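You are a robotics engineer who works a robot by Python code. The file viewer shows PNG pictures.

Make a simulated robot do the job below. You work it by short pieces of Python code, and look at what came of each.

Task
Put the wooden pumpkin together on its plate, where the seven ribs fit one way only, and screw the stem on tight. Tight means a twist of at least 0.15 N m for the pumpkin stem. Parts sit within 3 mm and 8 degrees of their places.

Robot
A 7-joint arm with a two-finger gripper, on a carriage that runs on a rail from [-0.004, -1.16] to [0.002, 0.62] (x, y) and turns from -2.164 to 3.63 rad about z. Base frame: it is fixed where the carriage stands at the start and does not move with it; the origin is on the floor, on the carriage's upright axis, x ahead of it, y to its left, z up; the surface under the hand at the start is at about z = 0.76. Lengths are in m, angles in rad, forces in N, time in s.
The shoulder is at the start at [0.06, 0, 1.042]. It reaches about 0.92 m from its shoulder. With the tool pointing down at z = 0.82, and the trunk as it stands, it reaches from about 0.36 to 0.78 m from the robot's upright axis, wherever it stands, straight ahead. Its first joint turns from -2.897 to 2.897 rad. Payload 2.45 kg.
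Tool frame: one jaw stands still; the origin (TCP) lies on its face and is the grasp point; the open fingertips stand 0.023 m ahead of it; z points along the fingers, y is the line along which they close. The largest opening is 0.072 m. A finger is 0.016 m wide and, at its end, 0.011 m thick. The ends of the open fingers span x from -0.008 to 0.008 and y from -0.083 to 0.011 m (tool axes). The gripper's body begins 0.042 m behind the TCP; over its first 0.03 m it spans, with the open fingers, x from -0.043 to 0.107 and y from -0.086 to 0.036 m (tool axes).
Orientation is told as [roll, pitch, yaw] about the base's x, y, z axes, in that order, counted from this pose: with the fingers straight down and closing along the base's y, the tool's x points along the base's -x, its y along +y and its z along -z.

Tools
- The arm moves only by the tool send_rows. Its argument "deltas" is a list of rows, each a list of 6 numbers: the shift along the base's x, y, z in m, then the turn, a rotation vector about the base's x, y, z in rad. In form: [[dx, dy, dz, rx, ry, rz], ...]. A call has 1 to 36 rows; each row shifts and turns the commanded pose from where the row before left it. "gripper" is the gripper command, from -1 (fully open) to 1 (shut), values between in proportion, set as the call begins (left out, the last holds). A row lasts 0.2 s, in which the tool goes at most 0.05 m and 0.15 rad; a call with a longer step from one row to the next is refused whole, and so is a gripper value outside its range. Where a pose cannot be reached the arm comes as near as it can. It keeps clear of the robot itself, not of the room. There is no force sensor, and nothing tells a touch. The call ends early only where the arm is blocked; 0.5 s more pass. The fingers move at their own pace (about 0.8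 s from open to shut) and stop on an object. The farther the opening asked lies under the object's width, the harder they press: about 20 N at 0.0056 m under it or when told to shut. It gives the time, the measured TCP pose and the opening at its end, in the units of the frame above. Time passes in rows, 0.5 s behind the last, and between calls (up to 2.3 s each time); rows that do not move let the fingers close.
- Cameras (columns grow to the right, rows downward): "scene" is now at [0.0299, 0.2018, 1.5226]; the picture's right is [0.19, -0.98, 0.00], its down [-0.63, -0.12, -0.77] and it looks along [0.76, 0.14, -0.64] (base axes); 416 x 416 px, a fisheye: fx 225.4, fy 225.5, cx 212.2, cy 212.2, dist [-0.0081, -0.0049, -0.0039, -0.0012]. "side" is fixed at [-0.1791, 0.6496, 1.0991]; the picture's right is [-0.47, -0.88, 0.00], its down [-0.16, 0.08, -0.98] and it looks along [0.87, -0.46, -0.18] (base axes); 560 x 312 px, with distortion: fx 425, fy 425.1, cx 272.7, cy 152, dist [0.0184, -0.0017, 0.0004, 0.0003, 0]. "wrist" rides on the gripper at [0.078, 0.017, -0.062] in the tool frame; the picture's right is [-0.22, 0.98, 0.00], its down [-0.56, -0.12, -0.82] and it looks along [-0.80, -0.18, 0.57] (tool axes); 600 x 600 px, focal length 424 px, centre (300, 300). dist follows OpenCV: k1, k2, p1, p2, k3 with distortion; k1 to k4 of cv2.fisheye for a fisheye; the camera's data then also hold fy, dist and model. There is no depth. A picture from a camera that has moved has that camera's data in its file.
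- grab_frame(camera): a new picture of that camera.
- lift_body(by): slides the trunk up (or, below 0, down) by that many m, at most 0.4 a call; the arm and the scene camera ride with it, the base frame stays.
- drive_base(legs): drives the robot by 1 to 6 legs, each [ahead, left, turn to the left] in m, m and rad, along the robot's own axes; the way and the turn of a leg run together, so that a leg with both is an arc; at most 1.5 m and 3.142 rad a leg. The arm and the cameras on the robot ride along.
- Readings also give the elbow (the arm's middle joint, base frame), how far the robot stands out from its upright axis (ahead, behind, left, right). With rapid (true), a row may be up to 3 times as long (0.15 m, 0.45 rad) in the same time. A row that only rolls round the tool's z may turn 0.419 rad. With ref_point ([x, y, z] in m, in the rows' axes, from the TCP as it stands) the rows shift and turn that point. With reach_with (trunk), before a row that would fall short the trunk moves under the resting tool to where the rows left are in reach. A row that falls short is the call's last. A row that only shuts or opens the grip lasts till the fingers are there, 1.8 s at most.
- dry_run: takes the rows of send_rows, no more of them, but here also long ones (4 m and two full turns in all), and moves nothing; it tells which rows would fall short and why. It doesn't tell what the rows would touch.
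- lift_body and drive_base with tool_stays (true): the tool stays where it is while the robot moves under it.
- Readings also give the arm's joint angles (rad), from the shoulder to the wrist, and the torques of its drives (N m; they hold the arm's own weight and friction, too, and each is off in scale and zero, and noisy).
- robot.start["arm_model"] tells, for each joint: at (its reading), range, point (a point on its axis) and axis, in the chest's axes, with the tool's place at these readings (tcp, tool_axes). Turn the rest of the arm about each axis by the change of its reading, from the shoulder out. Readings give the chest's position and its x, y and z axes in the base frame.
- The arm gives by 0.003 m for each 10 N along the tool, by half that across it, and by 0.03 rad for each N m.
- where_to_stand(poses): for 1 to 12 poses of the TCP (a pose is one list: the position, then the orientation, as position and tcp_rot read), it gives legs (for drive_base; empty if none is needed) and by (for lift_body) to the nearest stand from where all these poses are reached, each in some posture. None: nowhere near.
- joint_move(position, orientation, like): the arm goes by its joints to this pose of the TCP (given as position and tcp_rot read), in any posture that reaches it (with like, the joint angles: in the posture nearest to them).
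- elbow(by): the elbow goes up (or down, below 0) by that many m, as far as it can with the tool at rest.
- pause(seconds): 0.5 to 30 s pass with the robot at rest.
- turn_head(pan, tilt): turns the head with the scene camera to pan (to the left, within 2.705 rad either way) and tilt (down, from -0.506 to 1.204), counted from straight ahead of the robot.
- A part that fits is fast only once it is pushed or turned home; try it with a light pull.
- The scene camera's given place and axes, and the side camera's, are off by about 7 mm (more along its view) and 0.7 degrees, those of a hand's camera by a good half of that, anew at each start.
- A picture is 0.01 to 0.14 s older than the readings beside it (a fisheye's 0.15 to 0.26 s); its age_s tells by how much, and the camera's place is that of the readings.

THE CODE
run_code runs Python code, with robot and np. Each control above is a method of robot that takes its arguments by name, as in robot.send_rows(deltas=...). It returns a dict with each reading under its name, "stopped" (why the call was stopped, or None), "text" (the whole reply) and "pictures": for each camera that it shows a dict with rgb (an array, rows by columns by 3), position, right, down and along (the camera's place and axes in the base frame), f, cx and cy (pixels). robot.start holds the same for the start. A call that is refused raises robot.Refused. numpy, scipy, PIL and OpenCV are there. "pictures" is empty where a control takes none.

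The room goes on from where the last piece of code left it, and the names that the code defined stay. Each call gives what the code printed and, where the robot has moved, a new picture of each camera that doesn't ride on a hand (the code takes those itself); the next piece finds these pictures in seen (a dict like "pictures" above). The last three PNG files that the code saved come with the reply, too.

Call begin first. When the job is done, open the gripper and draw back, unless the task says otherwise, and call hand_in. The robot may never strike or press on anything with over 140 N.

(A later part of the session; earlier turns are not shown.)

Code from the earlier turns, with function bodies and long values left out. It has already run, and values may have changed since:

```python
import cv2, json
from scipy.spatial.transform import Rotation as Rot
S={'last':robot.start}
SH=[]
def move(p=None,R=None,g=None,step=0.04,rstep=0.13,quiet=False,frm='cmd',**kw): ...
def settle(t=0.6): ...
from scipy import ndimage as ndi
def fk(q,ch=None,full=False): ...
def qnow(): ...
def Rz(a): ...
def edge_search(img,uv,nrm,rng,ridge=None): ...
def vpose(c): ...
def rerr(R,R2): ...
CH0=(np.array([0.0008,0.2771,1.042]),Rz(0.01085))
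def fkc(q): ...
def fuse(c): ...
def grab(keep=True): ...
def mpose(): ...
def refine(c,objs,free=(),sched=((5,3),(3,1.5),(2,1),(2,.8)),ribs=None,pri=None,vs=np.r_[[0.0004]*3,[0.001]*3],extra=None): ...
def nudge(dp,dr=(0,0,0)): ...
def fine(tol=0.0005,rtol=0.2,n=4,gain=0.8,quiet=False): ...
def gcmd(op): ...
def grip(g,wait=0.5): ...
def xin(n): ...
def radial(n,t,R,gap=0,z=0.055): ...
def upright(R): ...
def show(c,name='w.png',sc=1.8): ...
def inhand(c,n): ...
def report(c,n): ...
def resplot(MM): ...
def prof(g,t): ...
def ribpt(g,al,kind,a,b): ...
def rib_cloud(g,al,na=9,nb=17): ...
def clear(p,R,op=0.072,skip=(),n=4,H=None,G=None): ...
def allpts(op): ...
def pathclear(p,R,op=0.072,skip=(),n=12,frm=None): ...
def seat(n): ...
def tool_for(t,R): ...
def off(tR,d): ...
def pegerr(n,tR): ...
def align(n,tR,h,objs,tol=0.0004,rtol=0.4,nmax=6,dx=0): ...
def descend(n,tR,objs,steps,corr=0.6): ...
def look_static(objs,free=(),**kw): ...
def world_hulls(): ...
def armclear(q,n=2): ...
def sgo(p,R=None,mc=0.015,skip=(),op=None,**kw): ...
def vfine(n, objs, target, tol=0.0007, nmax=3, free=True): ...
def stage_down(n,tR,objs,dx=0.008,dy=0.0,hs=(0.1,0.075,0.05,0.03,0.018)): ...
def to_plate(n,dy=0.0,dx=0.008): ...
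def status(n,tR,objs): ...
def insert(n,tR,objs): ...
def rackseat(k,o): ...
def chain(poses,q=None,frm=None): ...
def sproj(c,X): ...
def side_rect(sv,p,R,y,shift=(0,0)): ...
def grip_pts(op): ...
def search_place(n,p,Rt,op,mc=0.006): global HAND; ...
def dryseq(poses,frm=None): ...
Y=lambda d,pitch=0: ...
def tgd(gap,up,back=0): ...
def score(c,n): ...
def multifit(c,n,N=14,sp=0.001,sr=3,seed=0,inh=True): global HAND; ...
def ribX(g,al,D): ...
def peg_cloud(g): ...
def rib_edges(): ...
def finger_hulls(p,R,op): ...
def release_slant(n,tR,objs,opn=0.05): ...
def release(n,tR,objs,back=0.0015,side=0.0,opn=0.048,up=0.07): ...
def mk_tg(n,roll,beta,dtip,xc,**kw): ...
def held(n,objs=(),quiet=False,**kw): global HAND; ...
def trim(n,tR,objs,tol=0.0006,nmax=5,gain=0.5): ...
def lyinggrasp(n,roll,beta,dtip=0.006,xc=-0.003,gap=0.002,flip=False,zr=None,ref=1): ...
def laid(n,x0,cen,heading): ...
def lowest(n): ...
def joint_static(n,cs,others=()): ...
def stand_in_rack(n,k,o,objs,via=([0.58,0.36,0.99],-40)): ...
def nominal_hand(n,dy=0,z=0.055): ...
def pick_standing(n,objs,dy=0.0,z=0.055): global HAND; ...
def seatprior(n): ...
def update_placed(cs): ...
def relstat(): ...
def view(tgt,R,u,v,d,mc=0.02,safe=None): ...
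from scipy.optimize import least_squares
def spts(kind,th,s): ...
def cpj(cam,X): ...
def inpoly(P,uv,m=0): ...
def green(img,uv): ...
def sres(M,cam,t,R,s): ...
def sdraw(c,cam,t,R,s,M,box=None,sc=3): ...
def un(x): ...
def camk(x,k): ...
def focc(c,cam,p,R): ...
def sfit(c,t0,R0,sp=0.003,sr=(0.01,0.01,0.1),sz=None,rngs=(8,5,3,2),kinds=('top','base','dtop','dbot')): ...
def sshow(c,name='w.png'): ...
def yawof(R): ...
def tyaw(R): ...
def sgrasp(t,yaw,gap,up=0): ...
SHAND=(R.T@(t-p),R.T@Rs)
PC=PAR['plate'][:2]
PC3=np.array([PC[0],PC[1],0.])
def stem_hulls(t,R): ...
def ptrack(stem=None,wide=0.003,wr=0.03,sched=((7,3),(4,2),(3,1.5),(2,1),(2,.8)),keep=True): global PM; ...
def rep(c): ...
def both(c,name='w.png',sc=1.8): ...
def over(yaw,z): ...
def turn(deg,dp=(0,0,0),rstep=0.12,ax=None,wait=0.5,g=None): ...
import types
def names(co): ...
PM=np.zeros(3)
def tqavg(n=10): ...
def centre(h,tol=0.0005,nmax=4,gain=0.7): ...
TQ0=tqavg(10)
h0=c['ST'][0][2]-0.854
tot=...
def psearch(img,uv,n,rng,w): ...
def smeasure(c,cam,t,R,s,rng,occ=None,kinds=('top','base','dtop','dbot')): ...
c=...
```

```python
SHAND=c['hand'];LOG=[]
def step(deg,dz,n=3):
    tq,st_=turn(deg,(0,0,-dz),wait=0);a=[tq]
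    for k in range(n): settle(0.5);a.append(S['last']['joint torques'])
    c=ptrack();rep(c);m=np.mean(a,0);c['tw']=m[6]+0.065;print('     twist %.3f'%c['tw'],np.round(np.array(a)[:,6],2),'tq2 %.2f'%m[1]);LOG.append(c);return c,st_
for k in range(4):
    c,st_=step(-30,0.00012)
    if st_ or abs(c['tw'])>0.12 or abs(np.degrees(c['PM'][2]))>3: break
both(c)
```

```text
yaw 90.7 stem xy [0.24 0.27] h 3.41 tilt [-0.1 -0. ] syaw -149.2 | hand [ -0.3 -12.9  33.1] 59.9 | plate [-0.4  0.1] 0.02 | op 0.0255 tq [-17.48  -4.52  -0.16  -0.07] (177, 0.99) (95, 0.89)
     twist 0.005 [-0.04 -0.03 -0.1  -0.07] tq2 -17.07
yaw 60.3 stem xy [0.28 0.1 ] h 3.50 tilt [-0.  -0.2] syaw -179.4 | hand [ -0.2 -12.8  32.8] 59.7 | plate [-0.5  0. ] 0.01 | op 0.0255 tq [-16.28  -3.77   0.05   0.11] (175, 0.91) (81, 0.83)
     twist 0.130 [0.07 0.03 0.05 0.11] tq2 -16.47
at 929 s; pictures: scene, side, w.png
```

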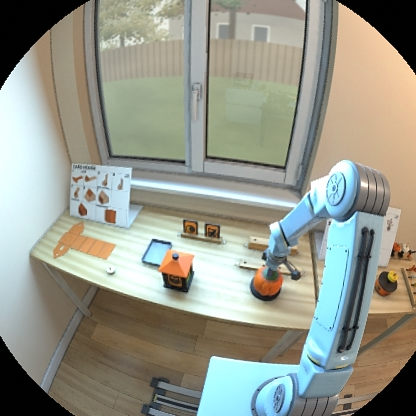

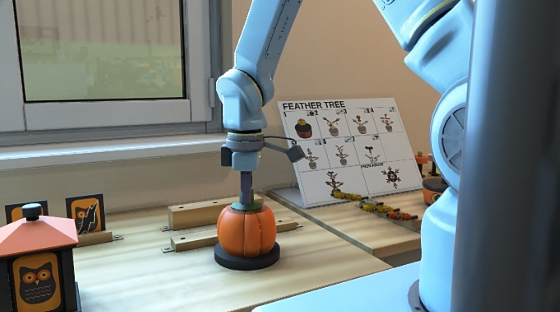

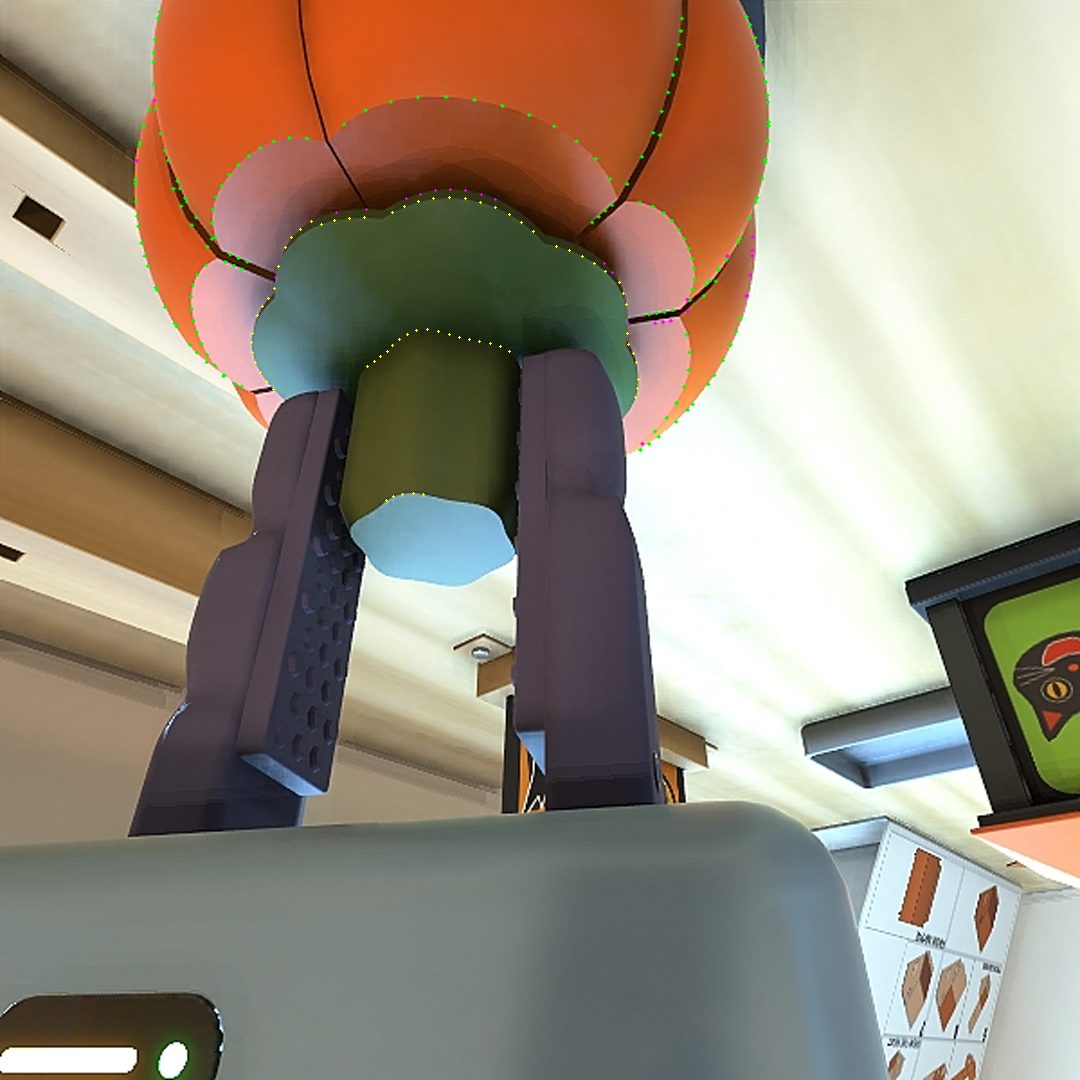

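```python
tq=tqavg(12);print(np.round(tq,3))
# gravity model from free-air readings: tau = Phi(q) w  (link masses and first moments) + offsets
def gphi(q):
    p,R,pts,axs=fk(q,CH0,True);pts=np.array(pts);axs=np.array(axs);g=np.array([0,0,9.81]);cols=[]
    for j in range(1,7):
        a=axs[j];b=axs[j+1] if j<6 else R[:,0];e1=b-a*(a@b);e1/=np.linalg.norm(e1);fr=[a,e1,np.cross(a,e1)]
        cols.append([axs[i]@np.cross(pts[j]-pts[i],g) if i<=j else 0 for i in range(7)])
        for e_ in fr: cols.append([axs[i]@np.cross(e_*0.1,g) if i<=j else 0 for i in range(7)])
    return np.c_[np.array(cols).T,np.eye(7)]
FREE=[s for s in SH[:LOG[0]['id']-5] if 'tq' in s and 'q' in s]
print(len(FREE))
A_=np.array([gphi(s['q']) for s in FREE]);B_=np.array([s['tq'] for s in FREE]);SG=np.array([.6,.7,.6,.6,.07,.08,.04])
for it in range(3):
    sol=least_squares(lambda w:((A_@w-B_)/SG).ravel(),np.zeros(A_.shape[2]),jac=lambda w:(A_/SG[None,:,None]).reshape(-1,A_.shape[2]),loss='soft_l1')
    GW=sol.x;rs=B_-A_@GW;SG=1.48*np.median(np.abs(rs),0);print(np.round(SG,3),np.round(GW[-7:],3))
def wrench(tq,q,pt,n=8):
    p,R,pts,axs=fk(q,CH0,True);J=np.array([np.r_[np.cross(a,pt-o),a] for a,o in zip(axs,pts)])
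    r=tq-gphi(q)@GW;sg=np.sqrt(np.maximum(SG**2-np.array([.22,.22,.22,.22,.035,.035,.035])**2*(1-1/n),0.01**2))
    A=np.vstack([J/sg[:,None],np.diag(1/np.array([20,20,20,.3,.3,2]))]);w=np.linalg.lstsq(A,np.r_[r/sg,np.zeros(6)],rcond=None)[0]
    return w,np.sqrt(np.diag(np.linalg.inv(A.T@A))),r
w,sd,r=wrench(tq,qnow(),PC3+[0,0,0.862],12);print('robot exerts',np.round(w,3),np.round(sd,3),np.round(r,2))
print(np.round(wrench(TQ0,SH[LOG[0]['id']-10]['q'],PC3+[0,0,0.87])[0],3))
```

```text
[  1.233 -16.662  -1.705  -3.515  -0.32    0.028  -0.008]
366
[0.3   0.4   0.295 0.296 0.046 0.051 0.045] [-0.747 -0.12  -0.901 -0.012 -0.045 -0.165 -0.066]
[0.297 0.4   0.294 0.292 0.046 0.052 0.046] [-0.741  0.134 -0.894 -0.01  -0.045 -0.165 -0.066]
[0.297 0.401 0.294 0.292 0.046 0.052 0.046] [-0.741  0.141 -0.894 -0.009 -0.045 -0.165 -0.066]
robot exerts [-0.559 -4.189 -4.33   0.13  -0.041 -0.01 ] [0.723 0.391 0.733 0.126 0.16  0.032] [ 1.97  2.02 -1.94  1.26 -0.22  0.3   0.06]
[ 0.123  0.214 -0.207 -0.056 -0.005 -0.008]
at 935 s; pictures: scene, side
```

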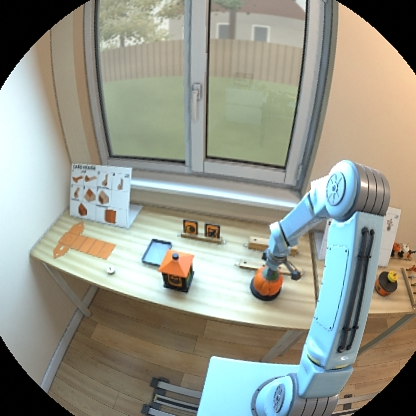

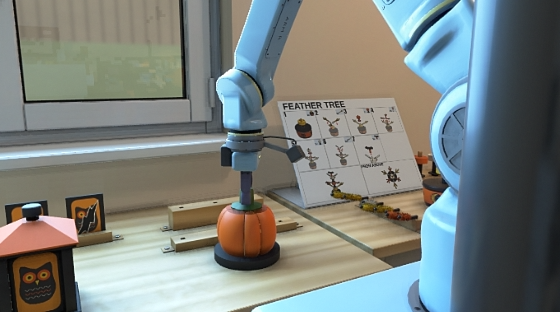

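```python
WR=w
def step(deg,dz=0.,n=3,fz=-4.,corr=True):
    global WR
    d=np.array([0,0,-dz])
    if corr: d+=np.clip(np.r_[-WR[:2]/6700*0.5,(fz-WR[2])/3300*0.4],-0.0006,0.0006)
    tq,st_=turn(deg,d,wait=0);a=[]
    for k in range(n): settle(0.5);a.append(S['last']['joint torques'])
    c=ptrack();rep(c);WR,sd,r=wrench(np.mean(a,0),c['q'],PC3+[PM[0],PM[1],0.862],n);c['W']=WR;c['tw']=-WR[5]
    print('     F',np.round(WR[:3],1),'M',np.round(WR[3:5],2),'twist %.3f (j7 %.3f)'%(c['tw'],r[6]));LOG.append(c);return c,st_
for k in range(6):
    c,st_=step(-30,0.00012)
    if st_ or abs(c['tw'])>0.12 or abs(np.degrees(c['PM'][2]))>3 or np.abs(WR[:3]).max()>15: break
both(c)
```

```text
yaw 30.2 stem xy [0.36 0.  ] h 3.30 tilt [-0.1 -0.2] syaw 150.4 | hand [ -0.2 -12.8  32.8] 59.7 | plate [-0.1  0.6] 0.11 | op 0.0255 tq [-16.92  -4.9   -0.37  -0.07] (179, 0.92) (77, 0.83)
     F [ 1.  -1.1 -3. ] M [0.14 0.01] twist 0.003 (j7 -0.006)
yaw 0.3 stem xy [ 0.3  -0.09] h 3.23 tilt [ 0.  -0.1] syaw 120.6 | hand [ -0.3 -12.8  32.9] 59.6 | plate [-0.3 -0.2] 0.06 | op 0.0255 tq [-18.48  -4.99  -0.22  -0.12] (147, 0.87) (106, 0.86)
     F [ 1.8 -2.6 -1. ] M [0.07 0.31] twist 0.008 (j7 -0.021)
yaw -30.0 stem xy [ 0.11 -0.13] h 3.19 tilt [ 0.3 -0.1] syaw 90.2 | hand [ -0.2 -12.9  32.9] 59.6 | plate [0.1 0.2] 0.23 | op 0.0255 tq [-17.86  -4.68  -0.16  -0.03] (155, 0.88) (115, 0.9)
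     F [ 0.5  2.3 -2.9] M [ 0.03 -0.05] twist 0.003 (j7 0.013)
yaw -59.9 stem xy [ 0.1  -0.23] h 2.98 tilt [ 0.2 -0.1] syaw 60.6 | hand [ -0.2 -12.8  32.9] 59.5 | plate [-0.3  0.1] -0.01 | op 0.0255 tq [-17.72  -4.09   0.    -0.03] (155, 0.89) (116, 0.97)
     F [-0.2  0.6 -3.6] M [0.06 0.02] twist 0.016 (j7 0.026)
yaw -90.1 stem xy [ 0.04 -0.33] h 2.76 tilt [ 0.  -0.2] syaw 30.3 | hand [ -0.3 -12.8  32.9] 59.6 | plate [-0.4  0.4] 0.12 | op 0.0255 tq [-16.3   -2.25   0.29  -0.03] (144, 0.85) (118, 0.98)
     F [-3.4 -0.2 -5.6] M [ 0.05 -0.22] twist 0.009 (j7 0.012)
yaw -119.9 stem xy [-0.11 -0.16] h 2.64 tilt [-0.2 -0. ] syaw 0.5 | hand [ -0.2 -12.8  32.9] 59.5 | plate [0.1 0.2] 0.13 | op 0.0255 tq [-17.41  -2.7    0.1   -0.16] (143, 0.94) (119, 1.0)
     F [-2.3 -0.6 -2.5] M [ 0.08 -0.08] twist -0.028 (j7 -0.051)
at 952 s; pictures: scene, side, w.png
```

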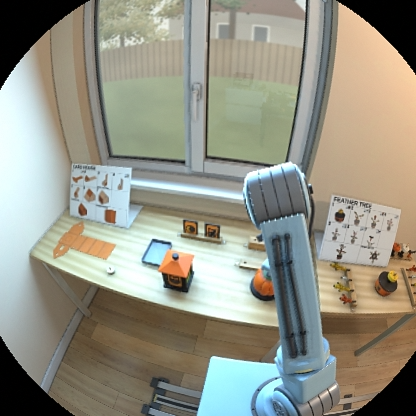

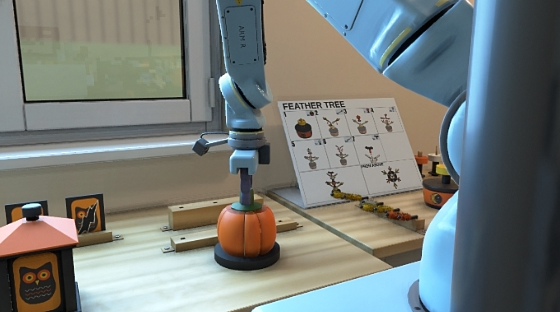

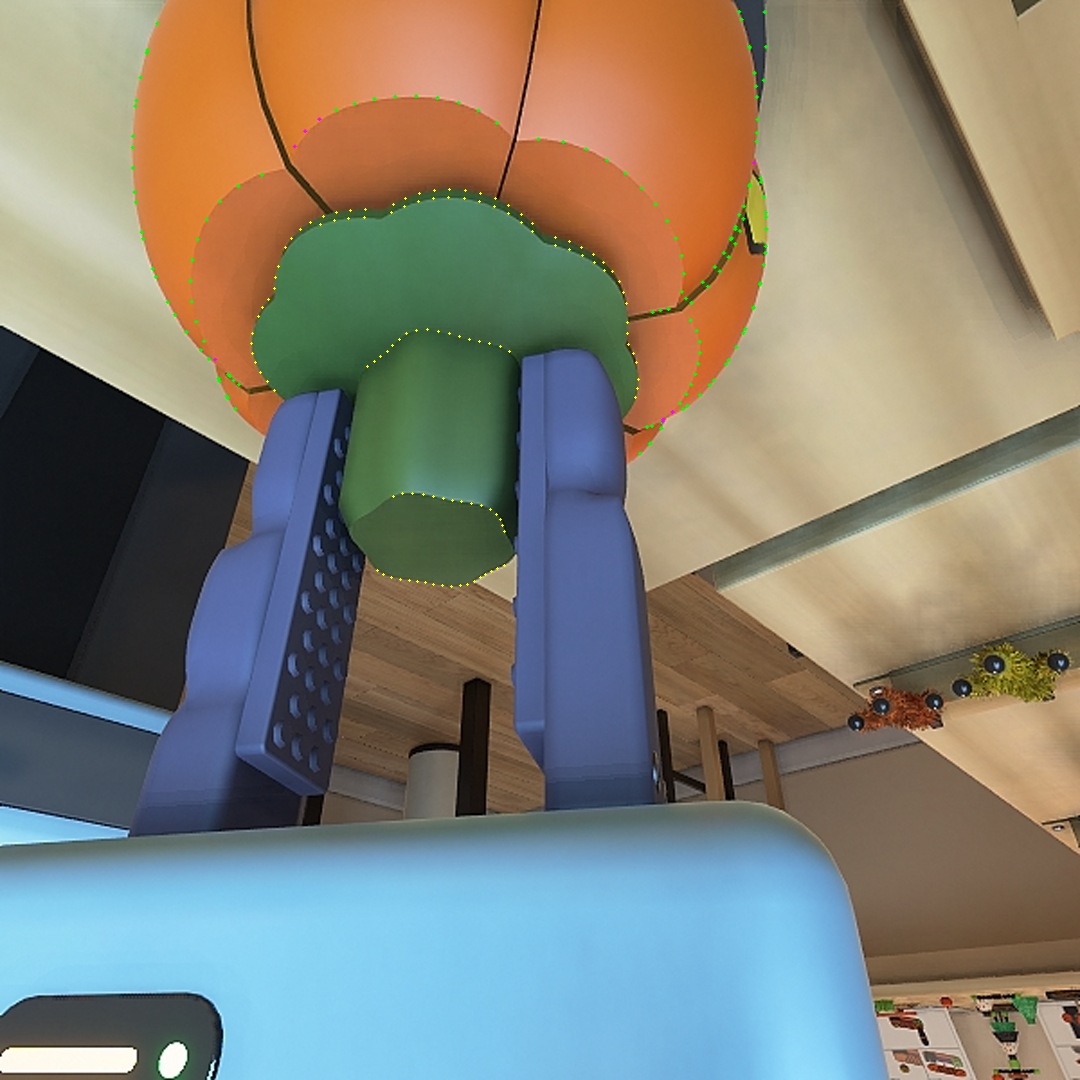

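```python
for k in range(2):
    c,st_=step(-30,0.0001,n=2)
def regrip(c,deg):
    global SHAND,WR
    # unload, open, swing back round the knob, close on the flats again
    t,Rs=c['ST'];t=np.r_[PC,t[2]];Rs=Rz(np.radians(yawof(Rs)))
    grip(gcmd(0.040),0.5);p,R=mpose();nudge(R[:,1]*0.007+[0,0,0.003])
    c=ptrack(stem=(t,Rs));rep(c);ax=c['hand'][0];assert ax[1]<-0.017 and c['sfit'][1]>0.6
    for k in range(2):
        tq,st_=turn(deg/2,ax=ax,rstep=0.14,wait=0.5);assert not st_
        c=ptrack(stem=(t,Rs));rep(c)
    Rs=Rz(np.radians(yawof(c['ST'][1])))
    for k in range(5):
        p,R=vpose(c);y0=tyaw(R);yt=y0+((yawof(Rs)-y0+30)%60-30);Rt=Y(yt);pt=t+Rt[:,1]*0.0131+[0,0,0.0328]
        e=pt-p;er=Rot.from_matrix(Rt@R.T).as_rotvec()
        if (np.abs(e).max()<0.0007 and abs(er[2])<0.02) or k==4: break
        assert np.linalg.norm(e)<0.012 and np.linalg.norm(er)<0.14
        nudge(Rz(PM[2])@e*0.8,er*0.8);c=ptrack(stem=(t,Rs))
    rep(c);SHAND=c['hand'];grip(gcmd(0.03),0.5);grip(1)
    c=ptrack(stem=(t,Rs));rep(c);SHAND=c['hand'];WR=wrench(tqavg(3),qnow(),PC3+[PM[0],PM[1],0.862],3)[0];print('   W',np.round(WR,2));S['cmd']=mpose();return c
print(qnow());c=regrip(c,300);both(c)
```

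```text
yaw -149.8 stem xy [0.04 0.  ] h 2.92 tilt [-0. -0.] syaw -29.4 | hand [ -0.2 -12.8  32.8] 59.5 | plate [0.2 0. ] 0.06 | op 0.0255 tq [-16.32  -3.35  -0.66  -0.03] (165, 0.96) (115, 0.96)
     F [ 1.  -2.2 -6.6] M [-0.05 -0.06] twist 0.018 (j7 0.016)
yaw -180.0 stem xy [0.03 0.04] h 2.69 tilt [-0.2  0. ] syaw -59.3 | hand [ -0.2 -12.7  32.7] 59.2 | plate [-0.1 -0.2] 0.15 | op 0.0255 tq [-17.72  -3.25   0.4   -0.03] (176, 0.97) (116, 0.97)
     F [-1.1  1.9 -2.4] M [0.06 0.09] twist 0.022 (j7 0.012)
[-0.74   0.869 -0.897  2.023  0.771  0.913  2.122]
opening 0.0395
yaw -179.6 stem xy [-0.    0.07] h 2.72 tilt [-0.1 -0.1] syaw -59.4 | hand [  0.4 -19.1  34.5] 59.7 | plate [-0.4  0. ] 0.09 | op 0.0395 tq [-17.92  -4.02  -0.11   0.01] (174, 0.98) (139, 0.97)
yaw -29.9 stem xy [ 0.14 -0.16] h 2.66 tilt [ 0.2 -0. ] syaw -59.2 | hand [  0.  -18.1  34.6] -150.8 | plate [-0.3  0.7] 0.12 | op 0.0395 tq [-18.85  -4.57  -0.12  -0.01] (147, 0.93) (131, 0.93)
yaw 120.0 stem xy [0.1  0.22] h 2.46 tilt [-0.   0.2] syaw -59.3 | hand [ -0.6 -18.8  34. ] -0.7 | plate [-0.3 -0.3] 0.07 | op 0.0395 tq [-18.12  -4.44  -0.34   0.1 ] (154, 0.98) (128, 0.93)
yaw 120.4 stem xy [0.06 0.26] h 2.47 tilt [-0.  0.] syaw -59.4 | hand [ -0.1 -13.6  33.2] -0.1 | plate [-0.1 -0.7] -0.01 | op 0.0395 tq [-18.91  -4.69  -0.28  -0.04] (159, 0.99) (123, 0.9)
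opening 0.0295
opening 0.0256
yaw 120.4 stem xy [0.07 0.21] h 2.43 tilt [-0.1  0.1] syaw -59.3 | hand [ -0.1 -12.9  33.3] -0.2 | plate [-0.1 -0.3] -0.05 | op 0.0256 tq [-17.9   -3.62   0.07   0.01] (158, 0.99) (108, 0.94)
   W [-2.67 -1.34 -0.11  0.12 -0.08 -0.05]
at 973 s; pictures: scene, side, w.png
```

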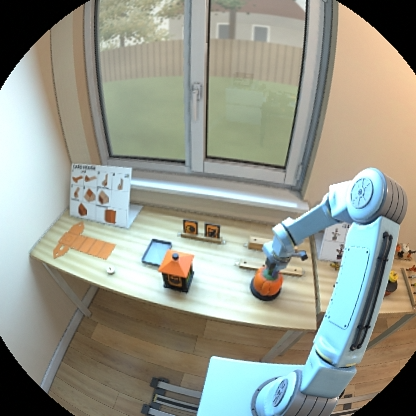

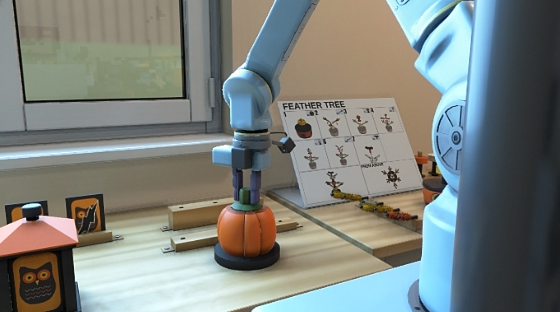

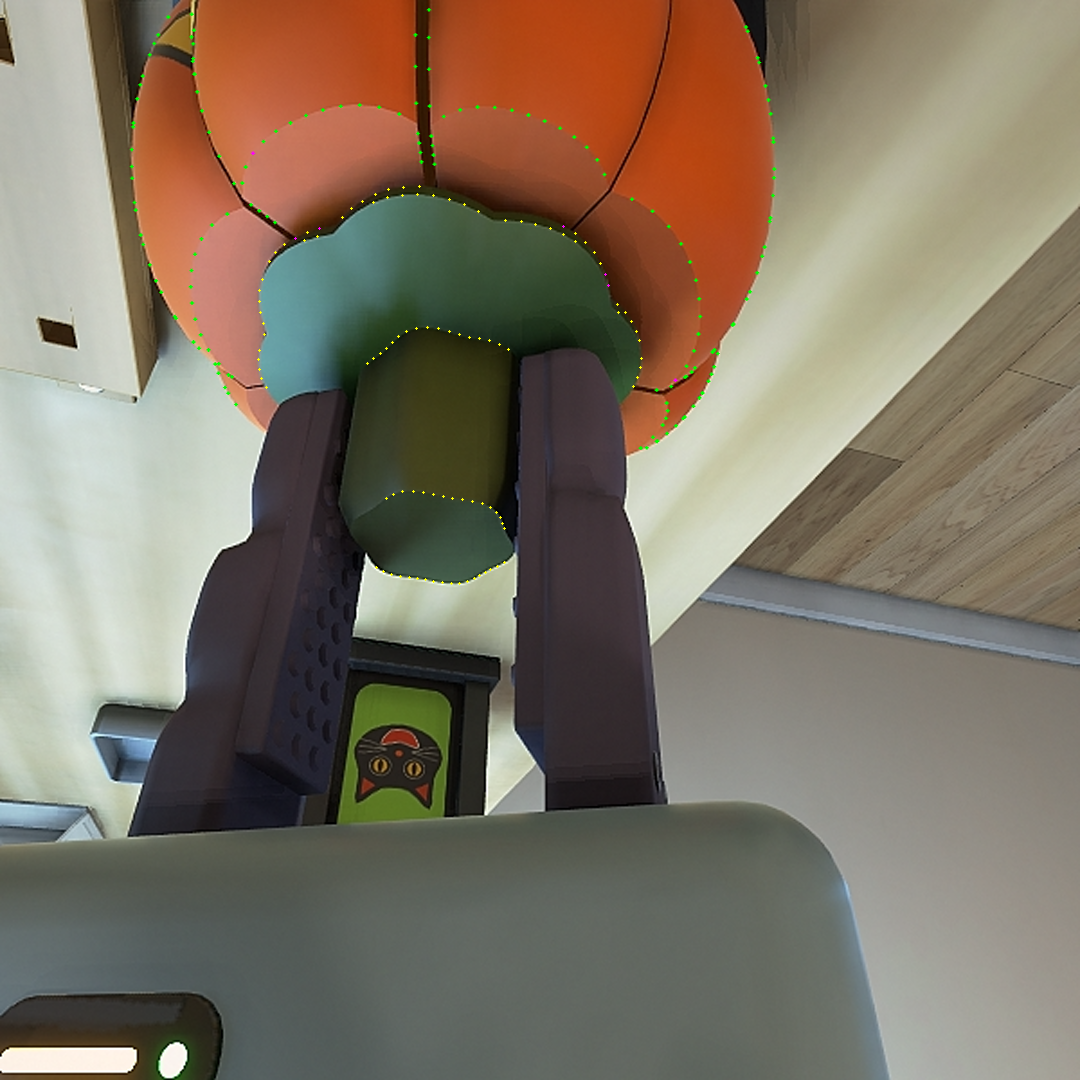

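```python
def stroke(nsteps,deg=-30,n=2):
    for k in range(nsteps):
        c,st_=step(deg,0.00125*abs(deg)/360,n=n)
        if st_ or abs(c['tw'])>0.1 or abs(np.degrees(c['PM'][2]))>3 or np.abs(WR[:3]).max()>15: return c,False
    return c,True
c,ok=stroke(10)
if ok: c=regrip(c,300)
both(c)
```

```text
yaw 90.9 stem xy [0.16 0.15] h 2.42 tilt [-0.   0.1] syaw -89.1 | hand [ -0.1 -12.8  33.3] 0.0 | plate [-0.3  0.3] -0.03 | op 0.0256 tq [-17.09  -2.48   0.24  -0.05] (177, 0.99) (100, 0.91)
     F [-3.4 -2.8 -2.2] M [ 0.11 -0.2 ] twist 0.009 (j7 0.038)
yaw 60.7 stem xy [0.18 0.04] h 2.47 tilt [ 0.  -0.1] syaw -120.1 | hand [ -0.2 -12.7  33.1] 0.9 | plate [-0.5 -0.2] -0.02 | op 0.0256 tq [-16.77  -2.36   0.49   0.01] (175, 0.92) (78, 0.81)
     F [-3.8 -3.  -2.1] M [ 0.01 -0.15] twist 0.055 (j7 0.113)
yaw 30.9 stem xy [ 0.26 -0.  ] h 2.25 tilt [ 0.1 -0. ] syaw -150.5 | hand [ -0.3 -12.7  33.2] 1.4 | plate [-0.5  0. ] 0.02 | op 0.0256 tq [-16.14  -3.1    0.14   0.02] (179, 0.89) (77, 0.81)
     F [-1.8 -1.4 -5.4] M [ 0.01 -0.07] twist 0.018 (j7 0.047)
yaw 0.4 stem xy [ 0.17 -0.05] h 2.29 tilt [ 0.1 -0. ] syaw 178.5 | hand [ -0.4 -12.7  33.2] 1.8 | plate [-0.3  0.2] -0.00 | op 0.0256 tq [-17.48  -4.43  -0.1   -0.01] (143, 0.85) (99, 0.87)
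     F [ 0.2  0.1 -3.3] M [0.11 0.14] twist 0.022 (j7 0.012)
yaw -29.4 stem xy [ 0.12 -0.12] h 2.14 tilt [ 0.2 -0.1] syaw 148.8 | hand [ -0.5 -12.8  33.2] 1.7 | plate [ 0.3 -0.4] 0.16 | op 0.0256 tq [-17.61  -4.69  -0.12  -0.13] (151, 0.89) (111, 0.93)
     F [ 0.7 -0.6 -2. ] M [-0.17  0.17] twist 0.015 (j7 0.007)
yaw -59.7 stem xy [ 0.12 -0.22] h 1.93 tilt [ 0.1 -0.3] syaw 118.4 | hand [ -0.5 -12.8  33.2] 1.9 | plate [ 0.4 -0.5] -0.02 | op 0.0256 tq [-17.9   -4.78  -0.6   -0.1 ] (157, 0.91) (111, 0.99)
     F [ 2.1 -2.7 -3.4] M [0.14 0.04] twist 0.009 (j7 -0.039)
yaw -89.5 stem xy [ 0.02 -0.35] h 1.73 tilt [ 0.  -0.1] syaw 88.4 | hand [ -0.5 -12.7  33.2] 1.9 | plate [0.3 0.1] 0.15 | op 0.0256 tq [-17.41  -2.89   0.21  -0.07] (145, 0.86) (113, 0.99)
     F [-3.3 -0.3 -2.6] M [-0.07 -0.15] twist 0.027 (j7 0.027)
yaw -119.5 stem xy [-0.1  -0.19] h 1.59 tilt [-0.1 -0.1] syaw 58.6 | hand [ -0.5 -12.8  33.2] 1.8 | plate [-0.3  0.1] 0.04 | op 0.0256 tq [-17.49  -2.71   0.04  -0.04] (142, 0.94) (113, 1.0)
     F [-3.5 -0.5 -2.4] M [ 0.01 -0.38] twist 0.023 (j7 -0.009)
yaw -149.7 stem xy [0.05 0.03] h 1.86 tilt [-0.1 -0.1] syaw 28.2 | hand [ -0.5 -12.8  33. ] 2.0 | plate [-0.2 -0.1] 0.02 | op 0.0256 tq [-17.06  -2.67  -0.08   0.  ] (166, 0.97) (110, 0.98)
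     F [-1.7 -0.1 -5.4] M [ 0.01 -0.34] twist 0.064 (j7 0.041)
yaw -179.5 stem xy [0.04 0.06] h 1.69 tilt [-0.1 -0.1] syaw -1.7 | hand [ -0.4 -12.7  33. ] 2.2 | plate [-0.3 -0. ] 0.07 | op 0.0256 tq [-17.46  -3.36  -0.26   0.  ] (175, 0.96) (110, 0.97)
     F [ 0.2 -0.3 -3.2] M [ 0.11 -0.06] twist 0.003 (j7 0.002)
opening 0.0396
yaw -179.5 stem xy [-0.03  0.08] h 1.66 tilt [-0.  -0.1] syaw -1.7 | hand [ -0.1 -19.6  34.7] 2.2 | plate [-0.8  0.2] 0.07 | op 0.0396 tq [-17.9   -3.78  -0.09  -0.08] (171, 0.97) (134, 0.99)
yaw -29.6 stem xy [ 0.13 -0.16] h 1.65 tilt [ 0.2 -0.1] syaw -1.7 | hand [ -0.5 -19.7  34.6] 151.9 | plate [-0.2  0.1] 0.15 | op 0.0396 tq [-18.98  -4.98  -0.09   0.  ] (145, 0.9) (130, 0.95)
yaw 120.3 stem xy [0.1  0.19] h 1.46 tilt [0.  0.1] syaw -1.5 | hand [  0.8 -19.4  35.2] -58.1 | plate [-0.5  0. ] -0.05 | op 0.0396 tq [-17.96  -4.65  -0.29  -0.06] (152, 0.98) (137, 0.97)
yaw 118.5 stem xy [0.1  0.19] h 1.48 tilt [0. 0.] syaw -1.7 | hand [ -0.5 -13.6  32.9] -59.8 | plate [-0.4  0. ] -0.05 | op 0.0396 tq [-18.2   -4.65  -0.35  -0.05] (164, 0.99) (132, 0.98)
opening 0.0296
opening 0.0256
yaw 118.5 stem xy [0.08 0.19] h 1.45 tilt [-0.1  0.1] syaw -1.7 | hand [ -0.5 -12.9  33. ] -59.8 | plate [-0.4 -0.2] -0.09 | op 0.0256 tq [-17.57  -3.33   0.11  -0.09] (159, 0.98) (113, 0.98)
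   W [-2.27 -0.77  0.03 -0.12  0.01 -0.01]
at 1015 s; pictures: scene, side, w.png
```

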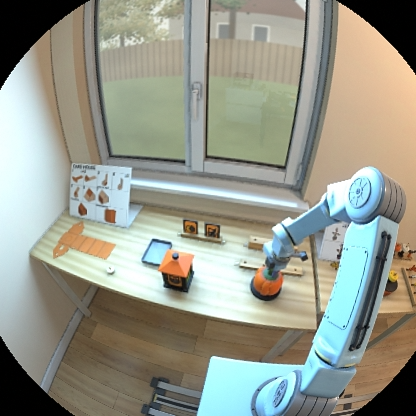

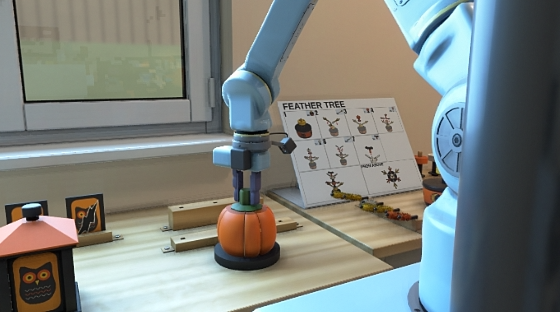

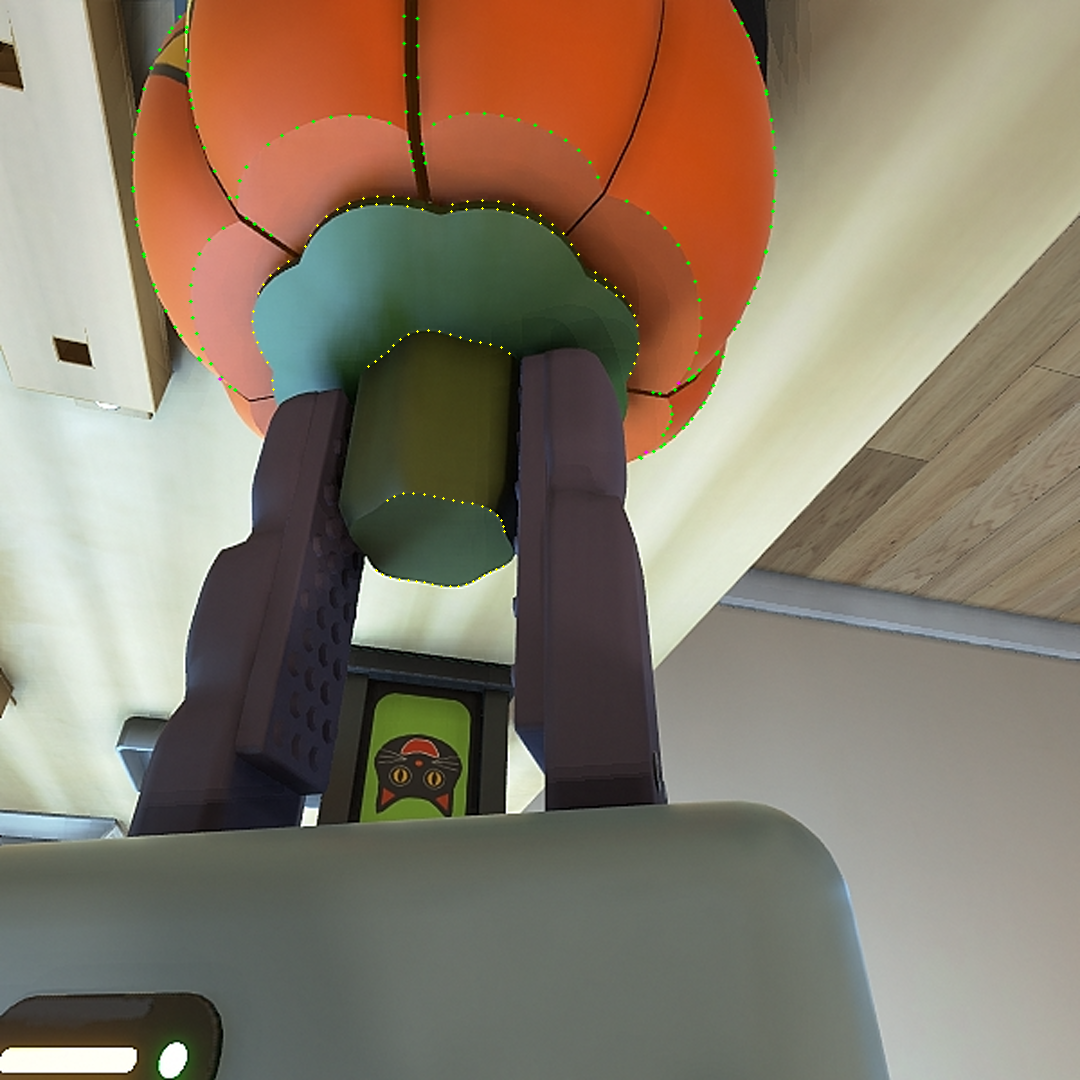

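```python
c,ok=stroke(10)
if ok: c=regrip(c,300)
both(c)
```

```text
yaw 88.5 stem xy [0.19 0.15] h 1.42 tilt [-0.  0.] syaw -30.3 | hand [ -0.2 -12.8  32.8] -61.2 | plate [-0.3  0.1] -0.03 | op 0.0256 tq [-16.35  -2.37   0.3   -0.12] (181, 0.99) (101, 0.95)
     F [-4.  -1.6 -4.5] M [ 0.27 -0.23] twist -0.022 (j7 0.001)
yaw 58.5 stem xy [0.2  0.08] h 1.42 tilt [-0.1 -0.1] syaw -59.7 | hand [ -0.1 -12.8  32.6] -61.7 | plate [-0.3 -0.3] -0.09 | op 0.0256 tq [-16.77  -3.67  -0.24  -0.02] (173, 0.9) (83, 0.9)
     F [-0.6 -1.  -5.3] M [-0.07 -0.26] twist 0.030 (j7 0.046)
yaw 28.5 stem xy [ 0.28 -0.02] h 1.34 tilt [-0.2 -0. ] syaw -89.6 | hand [ -0.1 -12.8  32.6] -61.8 | plate [-0.3  0.4] -0.05 | op 0.0256 tq [-18.1   -3.02   0.41  -0.03] (178, 0.9) (80, 0.95)
     F [-4.2  1.4 -0.5] M [ 0.16 -0.19] twist -0.038 (j7 0.007)
yaw -1.6 stem xy [ 0.2  -0.07] h 1.25 tilt [ 0.1 -0.1] syaw -118.6 | hand [ -0.2 -12.8  32.4] -63.0 | plate [-0.2 -0.1] -0.02 | op 0.0256 tq [-17.59  -3.87   0.05   0.03] (148, 0.88) (106, 0.98)
     F [-1.6  2.8 -2.7] M [-0.52 -0.08] twist 0.065 (j7 0.106)
yaw -31.5 stem xy [ 0.19 -0.15] h 1.10 tilt [ 0.1 -0.1] syaw -147.9 | hand [ -0.3 -12.9  32.1] -63.8 | plate [-0.1  0.2] 0.15 | op 0.0256 tq [-15.83  -3.04   0.09  -0.03] (157, 0.87) (106, 0.98)
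     F [-1.   2.2 -7.2] M [-0.13 -0.02] twist 0.019 (j7 0.046)
yaw -61.6 stem xy [ 0.09 -0.25] h 0.94 tilt [ 0.2 -0.1] syaw -177.5 | hand [ -0.3 -12.8  32. ] -64.1 | plate [-0.   0.2] 0.05 | op 0.0256 tq [-16.65  -4.97  -0.2   -0.05] (164, 0.9) (110, 0.97)
     F [ 1.9  2.8 -5.8] M [-0.31  0.15] twist 0.013 (j7 0.041)
yaw -91.7 stem xy [ 0.02 -0.32] h 0.72 tilt [ 0.1 -0.2] syaw 152.6 | hand [ -0.3 -12.8  31.8] -64.4 | plate [-0.3 -0. ] 0.14 | op 0.0256 tq [-16.8   -3.87  -0.03  -0.08] (137, 0.87) (110, 1.0)
     F [ 0.3  0.3 -5.8] M [-0.12  0.04] twist 0.039 (j7 0.041)
yaw -121.5 stem xy [-0.11 -0.16] h 0.59 tilt [-0.1 -0. ] syaw 122.9 | hand [ -0.3 -12.8  31.8] -64.5 | plate [-0.4 -0.4] 0.11 | op 0.0256 tq [-18.2   -3.86   0.14   0.05] (146, 0.96) (112, 1.0)
     F [-0.1  2.7 -2.6] M [-0.19 -0.09] twist 0.066 (j7 0.096)
yaw -151.4 stem xy [0.04 0.06] h 0.86 tilt [-0. -0.] syaw 93.2 | hand [ -0.3 -12.8  31.8] -64.6 | plate [-0.7 -0.5] 0.03 | op 0.0256 tq [-18.76  -4.58  -0.16  -0.13] (167, 0.95) (111, 0.99)
     F [ 1.2 -0.1 -0.1] M [0.12 0.14] twist -0.080 (j7 -0.069)
yaw 178.6 stem xy [-0.02  0.07] h 0.58 tilt [-0.1 -0. ] syaw 63.1 | hand [ -0.3 -12.8  31.8] -64.6 | plate [-0.4  0. ] 0.06 | op 0.0256 tq [-17.65  -3.3   -0.19  -0.12] (179, 0.97) (110, 1.0)
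     F [-0.5 -0.8 -2. ] M [-0.02 -0.06] twist 0.060 (j7 0.051)
opening 0.0394
yaw 178.5 stem xy [-0.02  0.1 ] h 0.65 tilt [-0. -0.] syaw 63.2 | hand [ -0.  -20.5  33.4] -64.6 | plate [-0.3 -0.6] -0.06 | op 0.0394 tq [-18.43  -3.9   -0.02  -0.12] (188, 0.96) (136, 0.99)
yaw -31.7 stem xy [ 0.2  -0.17] h 0.59 tilt [ 0.  -0.1] syaw 63.1 | hand [ -0.4 -21.2  33.4] 85.2 | plate [-0.2 -0.1] 0.00 | op 0.0394 tq [-19.75  -5.27  -0.14  -0.11] (148, 0.91) (129, 0.99)
yaw 118.0 stem xy [0.11 0.2 ] h 0.47 tilt [-0.   0.1] syaw 63.1 | hand [ -0.2 -19.6  33.7] -125.0 | plate [ 0.4 -0.3] -0.12 | op 0.0394 tq [-18.53  -4.1   -0.26  -0.07] (150, 0.97) (140, 0.99)
yaw 123.1 stem xy [0.07 0.2 ] h 0.46 tilt [-0.  0.] syaw 63.2 | hand [  0.3 -13.4  32.9] -120.0 | plate [-0.3 -0.4] -0.07 | op 0.0394 tq [-18.4   -4.97  -0.47  -0.05] (156, 0.99) (139, 0.99)
opening 0.0296
opening 0.0257
yaw 123.0 stem xy [0.05 0.18] h 0.45 tilt [-0.1  0.1] syaw 63.2 | hand [  0.3 -12.8  32.9] -120.0 | plate [ 0.1 -0.4] -0.12 | op 0.0257 tq [-18.44  -5.76  -0.64  -0.06] (159, 0.98) (120, 0.99)
   W [ 2.24  0.34 -0.37 -0.07  0.13  0.02]
at 1055 s; pictures: scene, side, w.png
```

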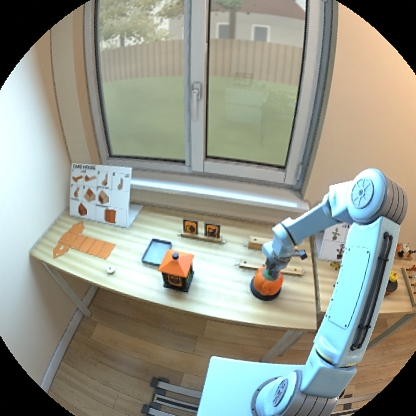

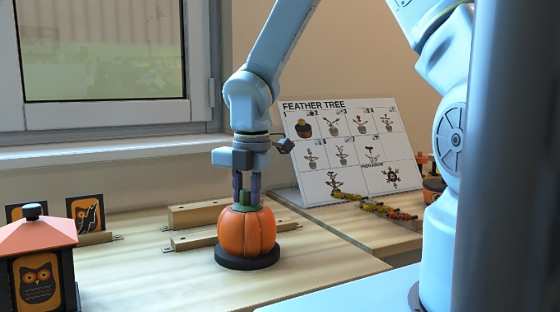

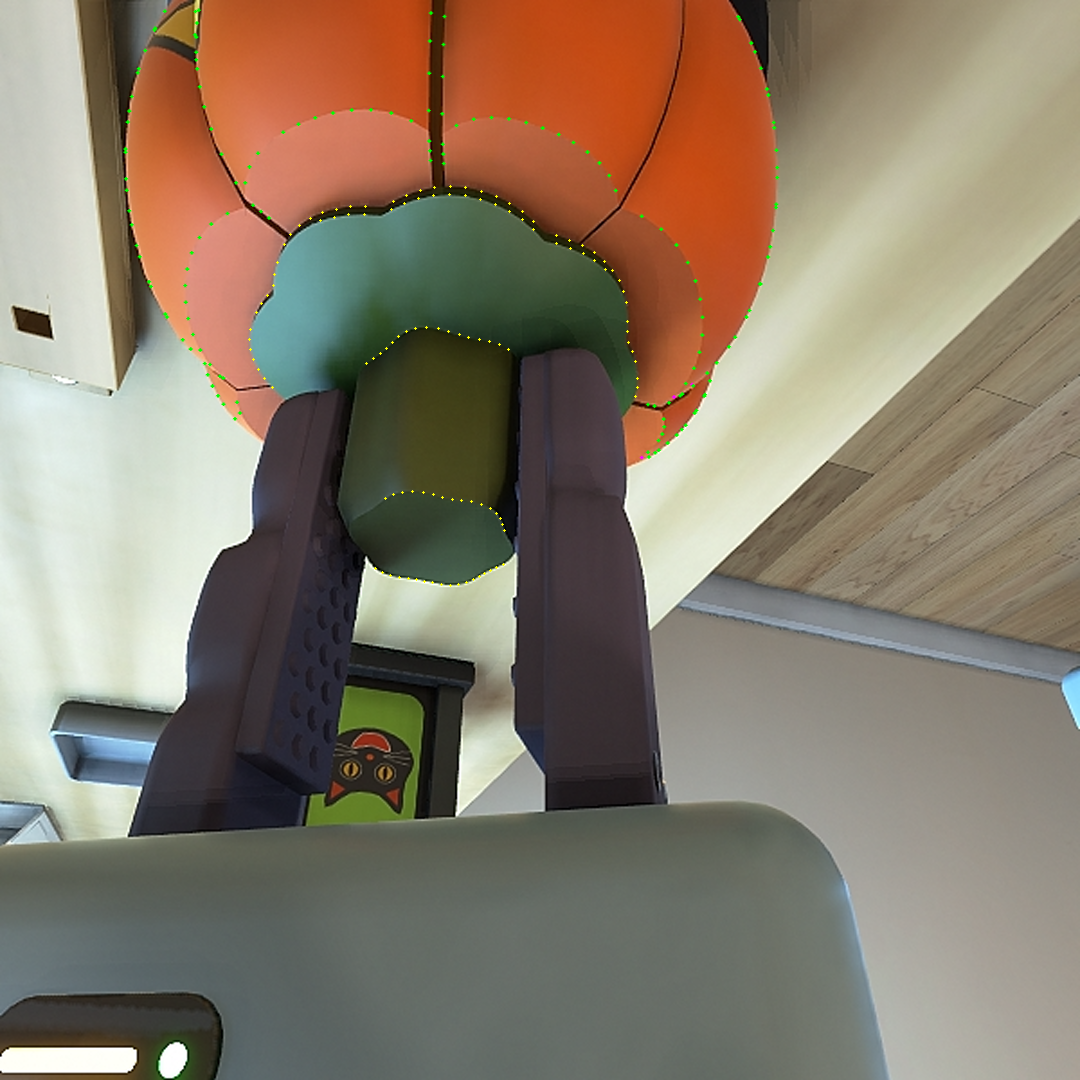

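```python
def step(deg,dz=0.,n=3,fz=-4.,corr=True):
    global WR
    d=np.array([0,0,-dz])
    if corr: d+=np.clip(np.r_[-WR[:2]/6700*0.4,(fz-WR[2])/3300*0.3],-0.0005,0.0005)
    tq,st_=turn(deg,d,wait=0,rstep=0.06);a=[tq]
    for k in range(n): settle(0.5);a.append(S['last']['joint torques'])
    c=ptrack();t,Rs=c['ST'];WR,sd,r=wrench(np.mean(a,0),c['q'],PC3+[PM[0],PM[1],0.862],n+1);c['W']=WR;c['tw']=-WR[5]
    print('yaw %.1f h %.2f syaw %.1f hand %.1f z %.1f plate %s %.2f op %.4f'%(tyaw(c['fR']),(t[2]-0.854)*1000,yawof(Rs),yawof(c['hand'][1]),c['hand'][0][2]*1000,np.round(c['PM'][:2]*1000,1),np.degrees(c['PM'][2]),c['op']),'F',np.round(WR[:3],1),'twist %.3f (j7 %.3f)'%(c['tw'],r[6]),np.round(np.array(a)[:,6]+0.066,2),c['pfit'][1],c['sfit'][1]);LOG.append(c);return c,st_
for k in range(24):
    y0=yawof(c['hand'][1]);c,st_=step(-10,0.00003,n=4)
    if st_ or abs(c['tw'])>0.1 or abs(np.degrees(c['PM'][2]))>1.5 or np.abs(WR[:3]).max()>15 or abs(yawof(c['hand'][1])-y0)>3: break
both(c)
```

```text
yaw 113.4 h 0.43 syaw 53.5 hand -120.0 z 32.9 plate [-0.3  0.1] -0.03 op 0.0257 F [ 0.1  0.9 -2.7] twist -0.005 (j7 -0.011) [-0.03  0.08 -0.08 -0.02  0.01] 0.96 0.99
yaw 103.3 h 0.41 syaw 43.6 hand -120.2 z 32.8 plate [-0.5 -0.1] -0.06 op 0.0257 F [-3.3  0.6 -2.5] twist 0.030 (j7 0.014) [ 0.04  0.09  0.02 -0.09  0.03] 0.98 0.99
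yaw 93.2 h 0.35 syaw 33.5 hand -120.2 z 32.8 plate [-0.  -0.1] -0.10 op 0.0257 F [-1.1  0.2 -3.5] twist 0.037 (j7 0.035) [-0.03  0.09  0.05  0.04  0.04] 0.96 0.99
yaw 83.4 h 0.40 syaw 23.6 hand -120.1 z 32.6 plate [-0.4 -0.1] -0.08 op 0.0257 F [-1.  -1.1 -3.3] twist 0.047 (j7 0.061) [0.09 0.03 0.09 0.02 0.09] 0.98 0.97
yaw 73.1 h 0.51 syaw 13.3 hand -120.1 z 32.5 plate [-0.4 -0. ] -0.09 op 0.0257 F [-1.  -1.9 -0.2] twist -0.006 (j7 0.017) [ 0.07 -0.01  0.03 -0.    0.01] 0.96 0.98
yaw 63.1 h 0.41 syaw 3.4 hand -120.2 z 32.5 plate [-0.5 -0.5] -0.12 op 0.0257 F [ 0.7 -2.1 -4.6] twist 0.019 (j7 0.031) [0.03 0.04 0.03 0.06 0.01] 0.91 0.98
yaw 53.1 h 0.36 syaw -6.6 hand -120.2 z 32.5 plate [-0.3 -0.2] -0.07 op 0.0257 F [-0.3 -0.2 -2.5] twist 0.041 (j7 0.045) [0.04 0.05 0.06 0.02 0.07] 0.9 0.99
yaw 43.1 h 0.29 syaw -16.6 hand -120.3 z 32.5 plate [-0.5 -0.3] -0.04 op 0.0257 F [-0.2 -0.1 -3.1] twist 0.041 (j7 0.045) [0.03 0.02 0.07 0.07 0.05] 0.9 0.99
yaw 33.1 h 0.33 syaw -26.6 hand -120.2 z 32.4 plate [-0.6  0.1] -0.04 op 0.0257 F [-1.2 -1.4 -5.1] twist 0.016 (j7 0.039) [ 0.04  0.1  -0.    0.04  0.03] 0.89 0.99
yaw 23.4 h 0.26 syaw -36.1 hand -120.3 z 32.4 plate [-0.7 -0.3] -0.09 op 0.0257 F [-1.2 -0.1 -3.7] twist 0.027 (j7 0.054) [0.13 0.02 0.06 0.04 0.04] 0.9 1.0
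yaw 13.3 h 0.16 syaw -46.5 hand -120.2 z 32.5 plate [-0.8  0.1] -0.04 op 0.0257 F [-2.6  1.  -3.6] twist 0.051 (j7 0.085) [0.15 0.06 0.06 0.06 0.11] 0.89 0.99
yaw 3.3 h 0.21 syaw -56.3 hand -120.3 z 32.4 plate [-0.2 -0. ] -0.01 op 0.0257 F [-1.5  2.  -3.4] twist 0.034 (j7 0.062) [ 0.04  0.14  0.15 -0.03  0.03] 0.88 1.0
yaw -6.6 h 0.20 syaw -66.3 hand -120.3 z 32.4 plate [-0.4 -0.4] -0.03 op 0.0257 F [-0.3  2.  -3.5] twist 0.058 (j7 0.070) [0.02 0.14 0.03 0.1  0.08] 0.83 1.0
yaw -16.6 h 0.12 syaw -76.2 hand -120.3 z 32.4 plate [-0.2 -0.4] -0.08 op 0.0257 F [ 0.7  3.6 -0.5] twist 0.040 (j7 0.046) [ 0.06  0.07  0.08 -0.01  0.05] 0.91 0.99
yaw -26.6 h 0.08 syaw -86.4 hand -120.4 z 32.4 plate [-0.2  0.5] 0.17 op 0.0257 F [ 2.2 -1.6 -2.8] twist 0.012 (j7 -0.029) [-0.05  0.02 -0.03 -0.09  0.03] 0.86 1.0
yaw -36.5 h -0.03 syaw -96.1 hand -120.4 z 32.4 plate [ 0.1 -0.2] 0.01 op 0.0257 F [ 1.2 -2.6 -2.7] twist 0.030 (j7 -0.010) [ 0.02 -0.01 -0.04 -0.02  0.02] 0.89 0.98
yaw -46.6 h -0.10 syaw -106.0 hand -120.4 z 32.4 plate [-0.6  0.3] -0.23 op 0.0257 F [-3.  -0.8 -3.1] twist 0.015 (j7 0.038) [ 0.05  0.12 -0.    0.02  0.02] 0.91 1.0
yaw -56.5 h 0.03 syaw -115.6 hand -120.6 z 32.4 plate [0.1 0.2] -0.35 op 0.0257 F [ 0.3 -2.1 -6.8] twist 0.110 (j7 0.084) [0.21 0.06 0.07 0.04 0.06] 0.87 1.0
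at 1109 s; pictures: scene, side, w.png
```

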